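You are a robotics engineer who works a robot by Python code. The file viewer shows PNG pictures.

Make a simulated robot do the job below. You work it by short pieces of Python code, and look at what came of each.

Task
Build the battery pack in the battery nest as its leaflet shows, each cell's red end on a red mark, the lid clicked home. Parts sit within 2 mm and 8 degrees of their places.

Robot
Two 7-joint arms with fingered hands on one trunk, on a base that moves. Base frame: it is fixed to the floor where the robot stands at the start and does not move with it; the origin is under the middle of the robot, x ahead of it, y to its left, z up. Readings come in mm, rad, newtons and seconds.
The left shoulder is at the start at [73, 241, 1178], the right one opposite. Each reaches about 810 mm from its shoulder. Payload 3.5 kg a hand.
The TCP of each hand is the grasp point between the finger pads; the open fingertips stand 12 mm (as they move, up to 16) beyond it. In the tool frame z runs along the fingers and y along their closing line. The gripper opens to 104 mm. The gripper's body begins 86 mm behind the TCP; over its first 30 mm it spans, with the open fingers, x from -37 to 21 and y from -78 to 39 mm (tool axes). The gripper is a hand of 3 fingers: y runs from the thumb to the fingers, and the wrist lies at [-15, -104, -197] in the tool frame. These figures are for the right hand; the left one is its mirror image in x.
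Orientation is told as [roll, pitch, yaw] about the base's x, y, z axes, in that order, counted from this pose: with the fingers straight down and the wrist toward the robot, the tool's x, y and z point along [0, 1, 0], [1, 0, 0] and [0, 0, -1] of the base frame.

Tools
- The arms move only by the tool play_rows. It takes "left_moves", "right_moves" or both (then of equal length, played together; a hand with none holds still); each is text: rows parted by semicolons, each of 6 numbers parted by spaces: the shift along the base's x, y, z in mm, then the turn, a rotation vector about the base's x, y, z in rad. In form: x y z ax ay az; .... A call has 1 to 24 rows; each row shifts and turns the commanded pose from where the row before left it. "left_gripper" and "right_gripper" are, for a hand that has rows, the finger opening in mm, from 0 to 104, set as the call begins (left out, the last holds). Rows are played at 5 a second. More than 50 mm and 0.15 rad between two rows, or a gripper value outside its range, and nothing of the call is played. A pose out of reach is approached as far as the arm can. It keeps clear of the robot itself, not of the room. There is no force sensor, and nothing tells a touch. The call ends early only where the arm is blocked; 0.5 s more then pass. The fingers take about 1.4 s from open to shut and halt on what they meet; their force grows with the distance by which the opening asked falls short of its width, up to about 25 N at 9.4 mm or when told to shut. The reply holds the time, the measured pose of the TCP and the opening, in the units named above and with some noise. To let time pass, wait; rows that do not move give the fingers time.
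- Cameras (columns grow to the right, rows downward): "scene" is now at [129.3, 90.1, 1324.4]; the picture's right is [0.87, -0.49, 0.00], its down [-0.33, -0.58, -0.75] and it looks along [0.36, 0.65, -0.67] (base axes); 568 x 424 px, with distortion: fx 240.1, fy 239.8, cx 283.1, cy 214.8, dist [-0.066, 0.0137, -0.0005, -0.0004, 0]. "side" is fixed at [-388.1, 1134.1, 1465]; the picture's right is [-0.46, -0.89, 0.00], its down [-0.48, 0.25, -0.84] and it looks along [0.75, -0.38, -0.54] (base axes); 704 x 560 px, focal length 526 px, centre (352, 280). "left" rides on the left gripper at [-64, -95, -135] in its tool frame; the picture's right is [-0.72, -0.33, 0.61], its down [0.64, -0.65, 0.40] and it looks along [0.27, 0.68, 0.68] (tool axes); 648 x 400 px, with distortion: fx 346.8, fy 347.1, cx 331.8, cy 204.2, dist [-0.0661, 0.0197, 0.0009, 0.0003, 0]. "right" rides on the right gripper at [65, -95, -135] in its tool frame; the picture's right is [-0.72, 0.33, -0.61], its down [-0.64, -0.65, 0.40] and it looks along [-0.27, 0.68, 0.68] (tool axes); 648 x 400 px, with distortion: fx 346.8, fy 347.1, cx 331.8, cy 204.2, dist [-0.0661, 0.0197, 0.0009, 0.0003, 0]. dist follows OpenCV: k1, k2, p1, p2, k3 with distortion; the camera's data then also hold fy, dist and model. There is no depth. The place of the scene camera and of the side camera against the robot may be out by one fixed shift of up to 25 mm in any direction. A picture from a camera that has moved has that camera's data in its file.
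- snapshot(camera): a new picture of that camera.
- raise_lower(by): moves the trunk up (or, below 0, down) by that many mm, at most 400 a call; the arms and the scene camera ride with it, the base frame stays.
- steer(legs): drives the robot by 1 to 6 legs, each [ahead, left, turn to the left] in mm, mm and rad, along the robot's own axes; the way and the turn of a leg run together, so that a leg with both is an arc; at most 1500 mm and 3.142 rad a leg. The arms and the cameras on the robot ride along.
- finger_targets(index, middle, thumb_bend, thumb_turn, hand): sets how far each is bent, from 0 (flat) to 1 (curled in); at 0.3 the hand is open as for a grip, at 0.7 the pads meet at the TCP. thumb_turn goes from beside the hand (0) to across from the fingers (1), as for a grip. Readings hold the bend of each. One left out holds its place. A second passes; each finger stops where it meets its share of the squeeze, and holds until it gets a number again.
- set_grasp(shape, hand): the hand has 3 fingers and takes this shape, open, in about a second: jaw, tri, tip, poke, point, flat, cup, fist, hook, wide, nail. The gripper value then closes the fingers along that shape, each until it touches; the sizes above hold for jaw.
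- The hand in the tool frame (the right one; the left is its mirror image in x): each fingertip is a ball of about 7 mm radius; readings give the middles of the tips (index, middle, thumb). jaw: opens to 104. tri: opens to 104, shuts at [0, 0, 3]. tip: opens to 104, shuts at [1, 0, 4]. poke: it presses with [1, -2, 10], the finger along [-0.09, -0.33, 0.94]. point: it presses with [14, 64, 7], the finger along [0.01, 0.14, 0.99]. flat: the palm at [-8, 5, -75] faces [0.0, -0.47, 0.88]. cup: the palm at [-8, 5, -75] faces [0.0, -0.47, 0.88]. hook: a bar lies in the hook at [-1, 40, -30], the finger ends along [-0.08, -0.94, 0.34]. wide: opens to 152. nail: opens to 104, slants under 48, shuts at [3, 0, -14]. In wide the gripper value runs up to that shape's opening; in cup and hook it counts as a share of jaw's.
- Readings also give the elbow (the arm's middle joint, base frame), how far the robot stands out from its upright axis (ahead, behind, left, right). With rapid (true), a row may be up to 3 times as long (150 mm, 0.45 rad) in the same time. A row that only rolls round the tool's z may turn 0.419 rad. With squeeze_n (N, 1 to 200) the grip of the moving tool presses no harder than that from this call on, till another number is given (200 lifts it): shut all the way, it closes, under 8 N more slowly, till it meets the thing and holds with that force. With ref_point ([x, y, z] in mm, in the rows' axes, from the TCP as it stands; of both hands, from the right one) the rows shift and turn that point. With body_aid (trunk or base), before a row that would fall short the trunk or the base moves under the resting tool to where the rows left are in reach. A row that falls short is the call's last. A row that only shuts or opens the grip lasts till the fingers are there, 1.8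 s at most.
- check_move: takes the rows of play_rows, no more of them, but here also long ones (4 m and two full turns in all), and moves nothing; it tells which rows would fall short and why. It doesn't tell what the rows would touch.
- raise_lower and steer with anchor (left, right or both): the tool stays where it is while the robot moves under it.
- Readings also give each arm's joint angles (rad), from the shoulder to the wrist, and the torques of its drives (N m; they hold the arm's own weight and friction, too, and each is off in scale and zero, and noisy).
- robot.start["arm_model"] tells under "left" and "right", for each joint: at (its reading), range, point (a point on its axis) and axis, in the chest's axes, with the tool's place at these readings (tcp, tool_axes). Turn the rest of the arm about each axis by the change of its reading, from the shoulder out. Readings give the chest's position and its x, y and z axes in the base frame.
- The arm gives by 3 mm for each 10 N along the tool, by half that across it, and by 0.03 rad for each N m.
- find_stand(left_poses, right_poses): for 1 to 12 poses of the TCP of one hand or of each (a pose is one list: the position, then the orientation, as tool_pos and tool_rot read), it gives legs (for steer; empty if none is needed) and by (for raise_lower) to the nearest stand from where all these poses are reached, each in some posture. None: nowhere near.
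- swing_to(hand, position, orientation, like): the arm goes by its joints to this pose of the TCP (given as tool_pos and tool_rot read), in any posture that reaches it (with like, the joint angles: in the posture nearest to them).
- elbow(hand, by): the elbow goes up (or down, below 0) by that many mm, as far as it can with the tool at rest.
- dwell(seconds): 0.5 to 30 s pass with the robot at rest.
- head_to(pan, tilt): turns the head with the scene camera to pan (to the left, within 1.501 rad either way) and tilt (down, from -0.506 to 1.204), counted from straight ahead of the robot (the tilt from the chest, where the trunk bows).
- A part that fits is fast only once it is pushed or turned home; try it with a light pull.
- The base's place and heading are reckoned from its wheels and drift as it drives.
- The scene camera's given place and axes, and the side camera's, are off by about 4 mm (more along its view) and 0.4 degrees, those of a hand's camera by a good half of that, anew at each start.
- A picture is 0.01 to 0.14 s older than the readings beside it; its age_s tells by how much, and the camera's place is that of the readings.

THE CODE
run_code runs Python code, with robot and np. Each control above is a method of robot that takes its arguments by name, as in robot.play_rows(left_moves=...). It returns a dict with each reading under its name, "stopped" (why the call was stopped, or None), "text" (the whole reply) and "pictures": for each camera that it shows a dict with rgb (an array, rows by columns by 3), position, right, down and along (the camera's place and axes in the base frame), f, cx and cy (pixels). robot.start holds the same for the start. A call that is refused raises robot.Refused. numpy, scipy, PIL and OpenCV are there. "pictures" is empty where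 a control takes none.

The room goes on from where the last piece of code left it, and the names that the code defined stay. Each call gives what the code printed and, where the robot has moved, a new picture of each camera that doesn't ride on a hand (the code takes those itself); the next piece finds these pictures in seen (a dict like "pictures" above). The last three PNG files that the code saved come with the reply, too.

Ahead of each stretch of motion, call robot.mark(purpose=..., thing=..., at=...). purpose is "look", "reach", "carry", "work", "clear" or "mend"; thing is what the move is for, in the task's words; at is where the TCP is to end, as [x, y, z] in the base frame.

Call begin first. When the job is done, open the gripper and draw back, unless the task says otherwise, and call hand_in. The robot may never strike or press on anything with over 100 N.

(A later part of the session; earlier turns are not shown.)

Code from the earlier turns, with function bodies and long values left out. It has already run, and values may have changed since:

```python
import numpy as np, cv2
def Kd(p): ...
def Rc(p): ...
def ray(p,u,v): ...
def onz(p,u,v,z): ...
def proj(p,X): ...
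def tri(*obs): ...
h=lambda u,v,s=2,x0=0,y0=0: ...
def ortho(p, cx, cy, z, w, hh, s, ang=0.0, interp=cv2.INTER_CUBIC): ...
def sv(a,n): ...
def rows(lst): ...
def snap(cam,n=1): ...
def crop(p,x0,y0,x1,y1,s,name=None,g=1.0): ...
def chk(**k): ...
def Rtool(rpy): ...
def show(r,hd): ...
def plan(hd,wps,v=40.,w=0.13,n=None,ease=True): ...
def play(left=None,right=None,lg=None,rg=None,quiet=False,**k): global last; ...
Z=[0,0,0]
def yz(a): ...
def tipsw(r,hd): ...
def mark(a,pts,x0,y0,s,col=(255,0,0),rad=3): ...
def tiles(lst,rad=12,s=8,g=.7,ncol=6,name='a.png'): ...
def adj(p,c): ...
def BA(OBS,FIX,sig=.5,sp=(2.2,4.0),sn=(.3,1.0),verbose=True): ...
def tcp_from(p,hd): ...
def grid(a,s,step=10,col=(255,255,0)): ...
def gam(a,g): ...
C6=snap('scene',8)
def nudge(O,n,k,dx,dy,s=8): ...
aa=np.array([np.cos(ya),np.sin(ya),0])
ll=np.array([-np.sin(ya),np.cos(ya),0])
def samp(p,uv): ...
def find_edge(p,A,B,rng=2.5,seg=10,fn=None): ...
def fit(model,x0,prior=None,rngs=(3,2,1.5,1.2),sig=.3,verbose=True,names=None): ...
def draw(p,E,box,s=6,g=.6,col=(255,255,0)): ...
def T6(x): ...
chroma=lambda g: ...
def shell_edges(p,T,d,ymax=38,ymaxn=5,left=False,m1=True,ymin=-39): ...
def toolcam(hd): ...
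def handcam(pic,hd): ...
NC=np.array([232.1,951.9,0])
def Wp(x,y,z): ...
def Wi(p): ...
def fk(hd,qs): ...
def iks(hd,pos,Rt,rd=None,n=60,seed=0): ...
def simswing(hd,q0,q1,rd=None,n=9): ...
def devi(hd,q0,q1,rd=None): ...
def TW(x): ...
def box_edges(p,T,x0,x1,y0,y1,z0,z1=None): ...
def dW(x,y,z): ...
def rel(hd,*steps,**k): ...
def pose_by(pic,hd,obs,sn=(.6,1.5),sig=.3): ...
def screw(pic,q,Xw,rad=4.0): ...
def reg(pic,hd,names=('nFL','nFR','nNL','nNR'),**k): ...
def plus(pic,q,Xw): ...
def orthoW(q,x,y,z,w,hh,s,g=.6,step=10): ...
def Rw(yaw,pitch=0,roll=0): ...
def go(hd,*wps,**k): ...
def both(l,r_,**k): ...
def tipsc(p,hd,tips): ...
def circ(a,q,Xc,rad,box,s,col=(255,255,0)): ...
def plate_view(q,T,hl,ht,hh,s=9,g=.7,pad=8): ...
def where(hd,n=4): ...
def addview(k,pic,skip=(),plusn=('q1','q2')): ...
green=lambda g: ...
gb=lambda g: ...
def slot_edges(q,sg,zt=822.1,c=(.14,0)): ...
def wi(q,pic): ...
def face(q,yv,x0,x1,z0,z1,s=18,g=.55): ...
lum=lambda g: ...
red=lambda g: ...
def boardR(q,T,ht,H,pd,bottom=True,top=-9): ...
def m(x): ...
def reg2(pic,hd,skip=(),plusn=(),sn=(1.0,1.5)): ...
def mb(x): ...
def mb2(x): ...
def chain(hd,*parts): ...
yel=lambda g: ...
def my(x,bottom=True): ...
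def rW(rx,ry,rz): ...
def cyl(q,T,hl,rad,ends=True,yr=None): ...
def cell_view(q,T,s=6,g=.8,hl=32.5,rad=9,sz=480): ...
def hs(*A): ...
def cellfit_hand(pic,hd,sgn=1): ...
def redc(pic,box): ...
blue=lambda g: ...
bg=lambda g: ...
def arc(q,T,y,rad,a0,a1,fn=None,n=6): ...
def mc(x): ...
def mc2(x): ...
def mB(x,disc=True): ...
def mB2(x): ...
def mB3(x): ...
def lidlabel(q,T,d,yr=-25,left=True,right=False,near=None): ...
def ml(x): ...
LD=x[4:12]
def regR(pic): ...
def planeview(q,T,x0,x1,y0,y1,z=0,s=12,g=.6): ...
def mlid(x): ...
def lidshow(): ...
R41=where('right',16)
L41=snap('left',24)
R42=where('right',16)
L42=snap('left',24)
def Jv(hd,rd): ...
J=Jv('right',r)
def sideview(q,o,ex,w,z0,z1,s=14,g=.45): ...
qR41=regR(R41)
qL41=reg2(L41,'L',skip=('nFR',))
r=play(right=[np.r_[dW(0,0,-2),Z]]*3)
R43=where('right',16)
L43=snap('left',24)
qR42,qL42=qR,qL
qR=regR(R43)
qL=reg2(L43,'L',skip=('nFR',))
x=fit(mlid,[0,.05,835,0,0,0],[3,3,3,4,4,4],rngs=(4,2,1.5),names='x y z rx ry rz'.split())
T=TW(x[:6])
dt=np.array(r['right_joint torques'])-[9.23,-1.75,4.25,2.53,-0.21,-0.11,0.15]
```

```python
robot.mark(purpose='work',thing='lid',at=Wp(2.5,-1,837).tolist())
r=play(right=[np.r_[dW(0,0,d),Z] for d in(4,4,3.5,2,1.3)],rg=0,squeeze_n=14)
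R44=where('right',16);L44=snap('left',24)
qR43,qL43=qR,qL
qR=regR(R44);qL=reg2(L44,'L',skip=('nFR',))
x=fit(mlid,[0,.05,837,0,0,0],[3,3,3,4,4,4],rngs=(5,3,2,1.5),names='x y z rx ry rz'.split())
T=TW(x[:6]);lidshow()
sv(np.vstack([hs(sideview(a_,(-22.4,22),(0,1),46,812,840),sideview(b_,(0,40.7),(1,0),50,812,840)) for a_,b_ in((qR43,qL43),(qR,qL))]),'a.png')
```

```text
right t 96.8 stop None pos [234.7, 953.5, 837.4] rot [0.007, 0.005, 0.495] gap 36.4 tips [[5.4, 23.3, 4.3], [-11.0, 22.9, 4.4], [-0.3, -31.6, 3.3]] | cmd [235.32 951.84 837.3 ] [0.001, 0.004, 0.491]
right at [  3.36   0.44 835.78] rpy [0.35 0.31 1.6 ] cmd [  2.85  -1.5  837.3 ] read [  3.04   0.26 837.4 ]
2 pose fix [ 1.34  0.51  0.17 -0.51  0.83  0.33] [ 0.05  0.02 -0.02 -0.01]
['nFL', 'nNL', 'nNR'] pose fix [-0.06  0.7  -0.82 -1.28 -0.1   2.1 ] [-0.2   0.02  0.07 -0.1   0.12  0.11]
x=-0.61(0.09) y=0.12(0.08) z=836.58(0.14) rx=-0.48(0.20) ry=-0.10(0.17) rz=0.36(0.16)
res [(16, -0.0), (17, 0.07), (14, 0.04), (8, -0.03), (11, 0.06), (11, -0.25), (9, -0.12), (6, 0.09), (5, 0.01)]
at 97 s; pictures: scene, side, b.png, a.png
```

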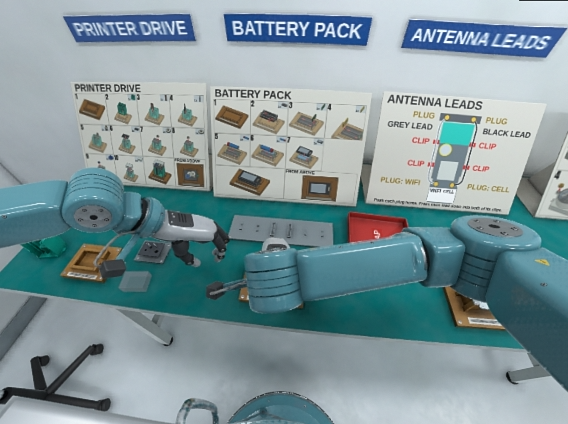

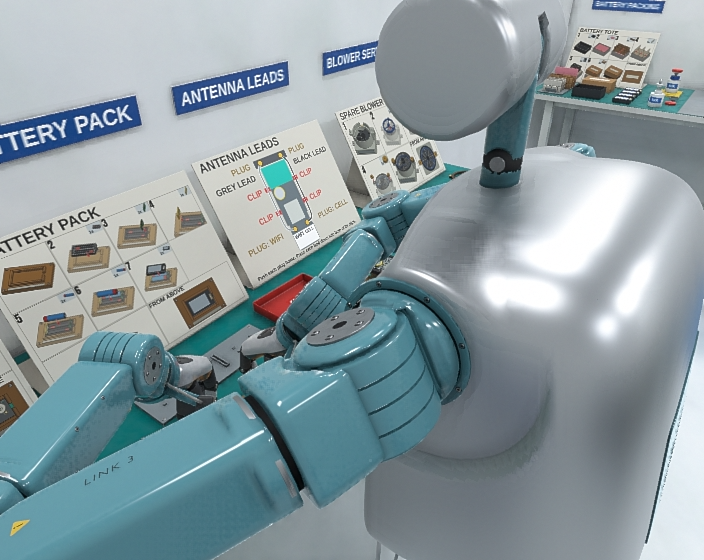

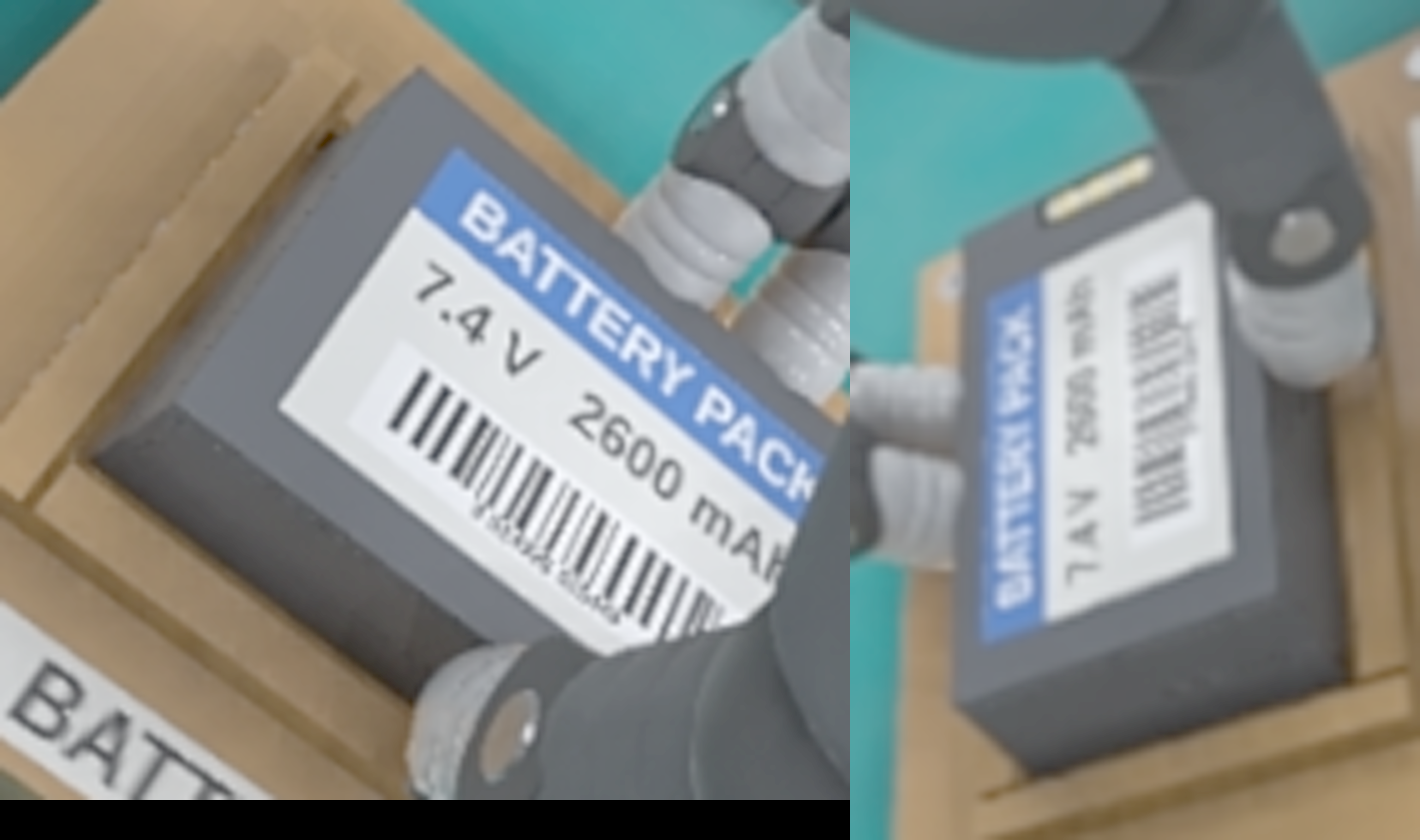

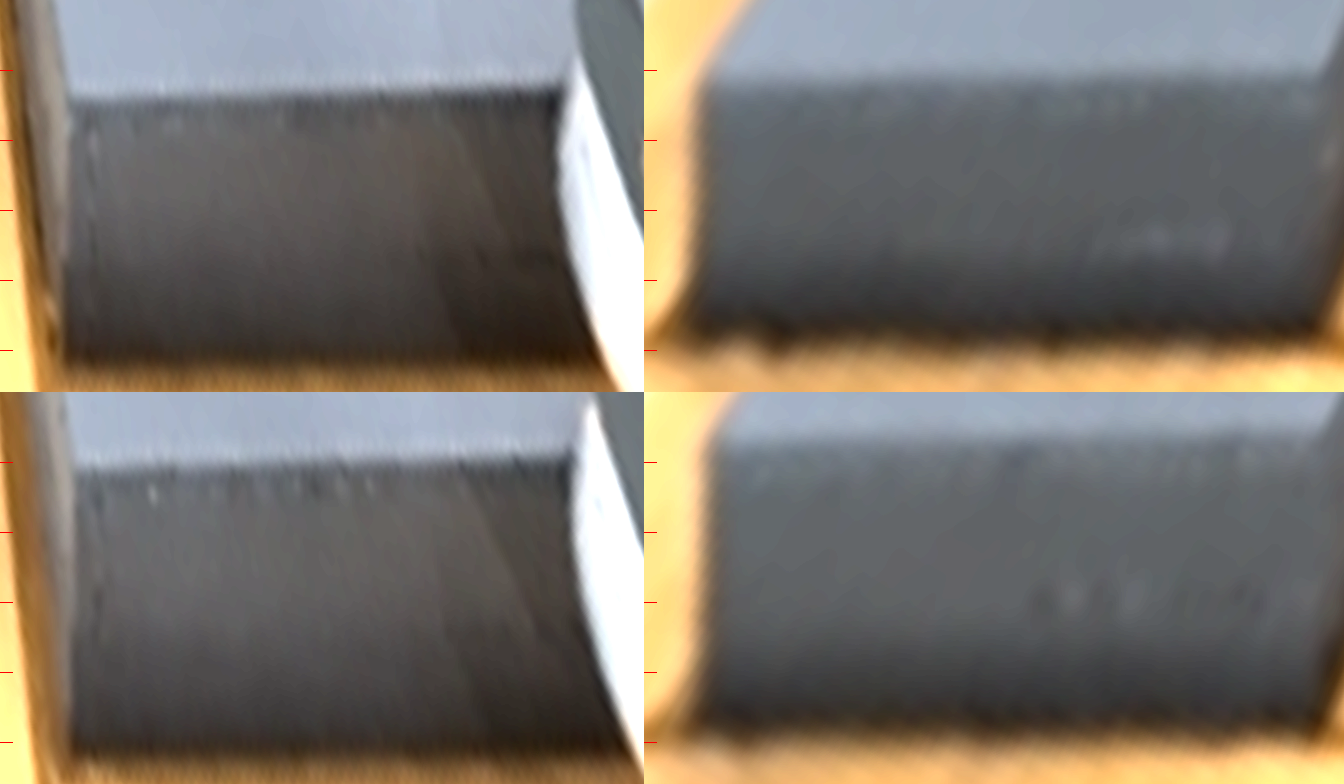

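```python
robot.mark(purpose='carry',thing='battery pack',at=Wp(3,-1,834).tolist())
r=play(right=[np.r_[dW(.4,0,-1.6),Z],np.r_[dW(0,0,-1.6),Z]])
robot.mark(purpose='clear',thing='battery pack',at=Wp(0,-135,900).tolist())
r=play(right=[np.zeros(6)]*2,rg=66)
rr=chain('right',([((3,-1.5,856),None)],dict(n=2)),([((3,-30,885),(8,0)),((10,-140,905),(35,0))],dict(v=35)))
c=chk(right_moves=rows(rr));print(len(rr),c)
if c.startswith('every'):
    r=play(right=rr)
    R45=snap('right',24);L45=snap('left',24)
    qR=reg2(R45,'R');qL=reg2(L45,'L')
    def mfin(x):
        T=TW(x[:6]);return lidlabel(qR,T,LD,right=True)+lidlabel(qL,T,LD,right=True)
    x=fit(mfin,[0,.2,834.8,0,0,0],[3,3,3,4,4,4],rngs=(4,2,1.5),names='x y z rx ry rz'.split())
    c0=proj(qR,Wp(0,0,825))[0].astype(int)
    sv(hs(crop(R45,max(0,c0[0]-90),max(0,c0[1]-90),c0[0]+90,c0[1]+90,4,g=.6),crop(L45,340,40,490,240,4,g=.6)),'a.png')
```

```text
right t 97.5 stop None pos [233.9, 953.9, 834.2] rot [0.007, 0.003, 0.495] gap 36.4 tips [[5.4, 23.3, 4.3], [-11.0, 22.9, 4.4], [-0.3, -31.6, 3.3]] | cmd [235.68 952.02 834.1 ] [0.001, 0.004, 0.491]
right t 99.1 stop None pos [234.0, 951.5, 833.5] rot [0.007, 0.005, 0.495] gap 67.3 tips [[5.3, 40.2, 3.7], [-11.0, 40.0, 4.3], [-0.2, -41.9, 2.8]] | cmd [235.68 952.02 834.1 ] [0.001, 0.004, 0.491]
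9 every row is in reach
right t 101.5 stop None pos [302.6, 830.1, 904.6] rot [0.005, -0.005, 1.077] gap 67.4 tips [[5.3, 40.2, 3.7], [-11.0, 40.0, 4.3], [-0.2, -41.9, 2.8]] | cmd [303.94 831.32 905.  ] [0.0, 0.0, 1.077]
['nFL', 'nFR', 'nNL', 'nNR'] pose fix [ 1.15  1.96 -0.93 -0.52 -0.43  0.55] [ 0.07  0.01 -0.1   0.09 -0.07 -0.09  0.1   0.03]
['nFL', 'nNL', 'nNR'] pose fix [-0.42  1.27 -1.39  0.58  0.04  0.49] [-0.01 -0.04  0.    0.12  0.   -0.08]
x=-1.05(0.06) y=0.10(0.08) z=835.21(0.10) rx=-0.08(0.20) ry=-0.82(0.23) rz=0.45(0.14)
res [(13, -0.12), (14, -0.15), (15, -0.03), (6, 0.2), (6, -0.3), (11, 0.24), (11, 0.16), (11, 0.07), (6, 0.3), (5, -0.25)]
at 102 s; pictures: scene, side, a.png
```

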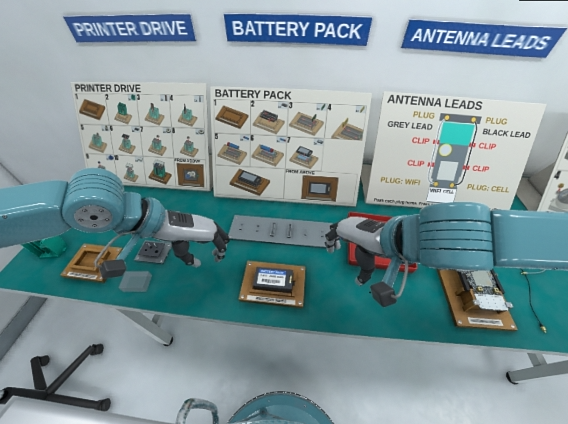

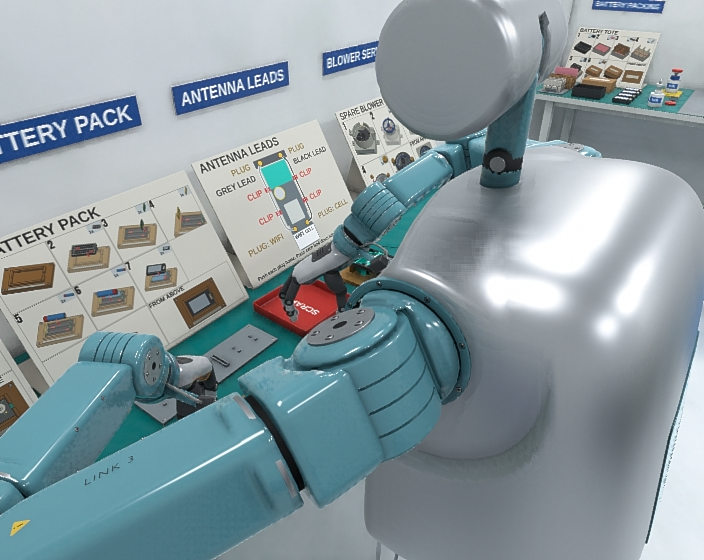

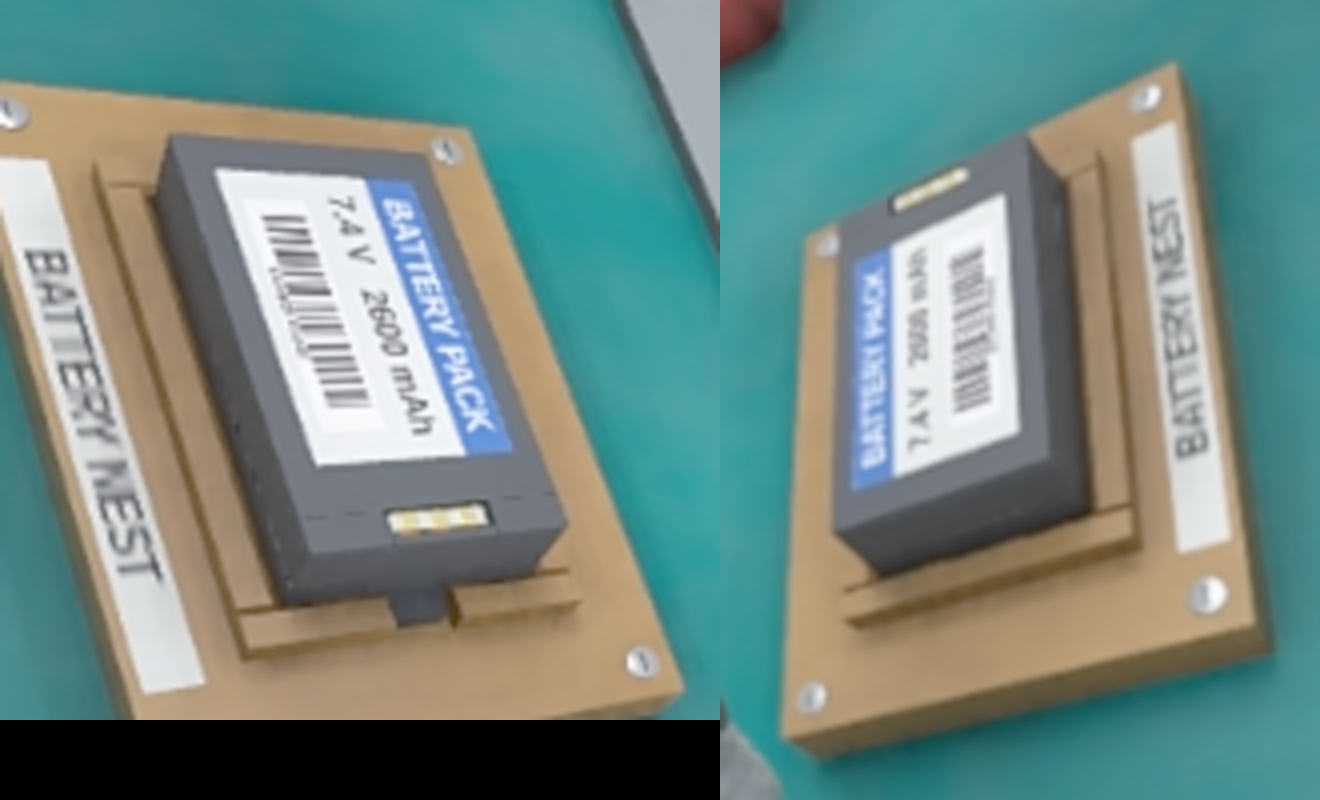

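```python
robot.mark(purpose='clear',thing='battery pack',at=Wp(10,165,915).tolist())
lr=go('left',((10,165,915),None),v=20)
c=chk(left_moves=rows(lr));print(c)
if c.startswith('every'): r=play(left=lr,lg=70)
Cn=snap('scene',6)
sv(np.vstack([crop(C6,0,170,568,350,2),crop(Cn,0,170,568,350,2)]),'a.png')
```

```text
every row is in reach
left t 102.8 stop None pos [166.5, 1103.7, 915.1] rot [-0.002, 0.003, -0.583] gap 71.6 tips [[-6.3, 41.8, 4.1], [10.9, 42.0, 4.2], [0.1, -43.9, 3.4]] | cmd [ 166.9 1103.8  915. ] [-0.0, -0.0, -0.581]
at 103 s; pictures: scene, side, a.png
```

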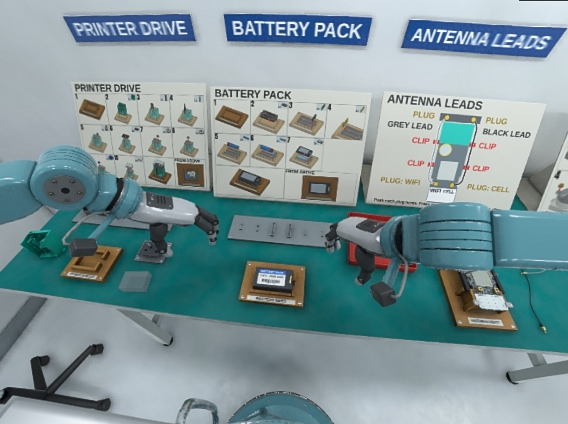

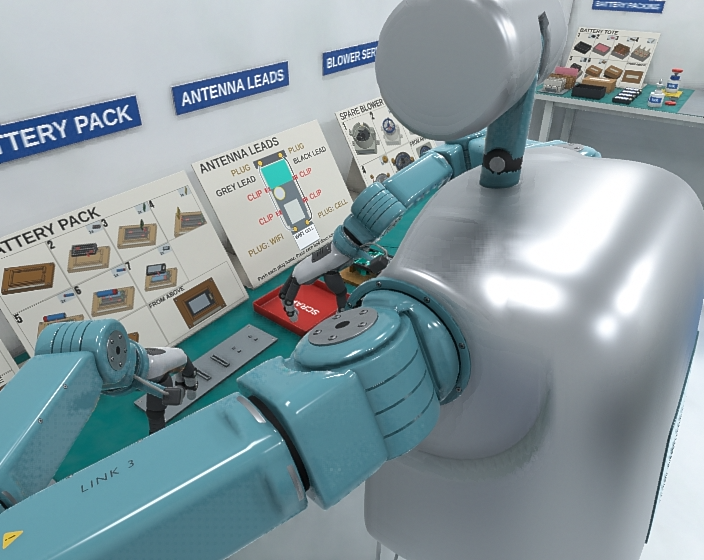

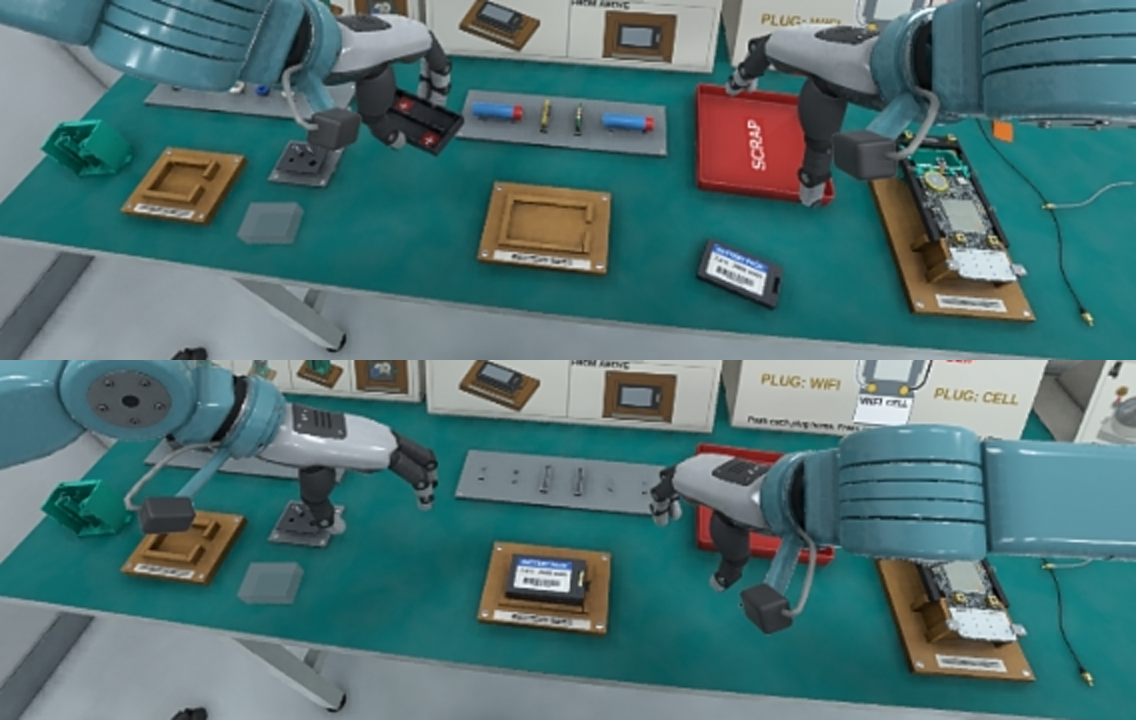

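Request:
hand_in()

```text
Handed in.
```

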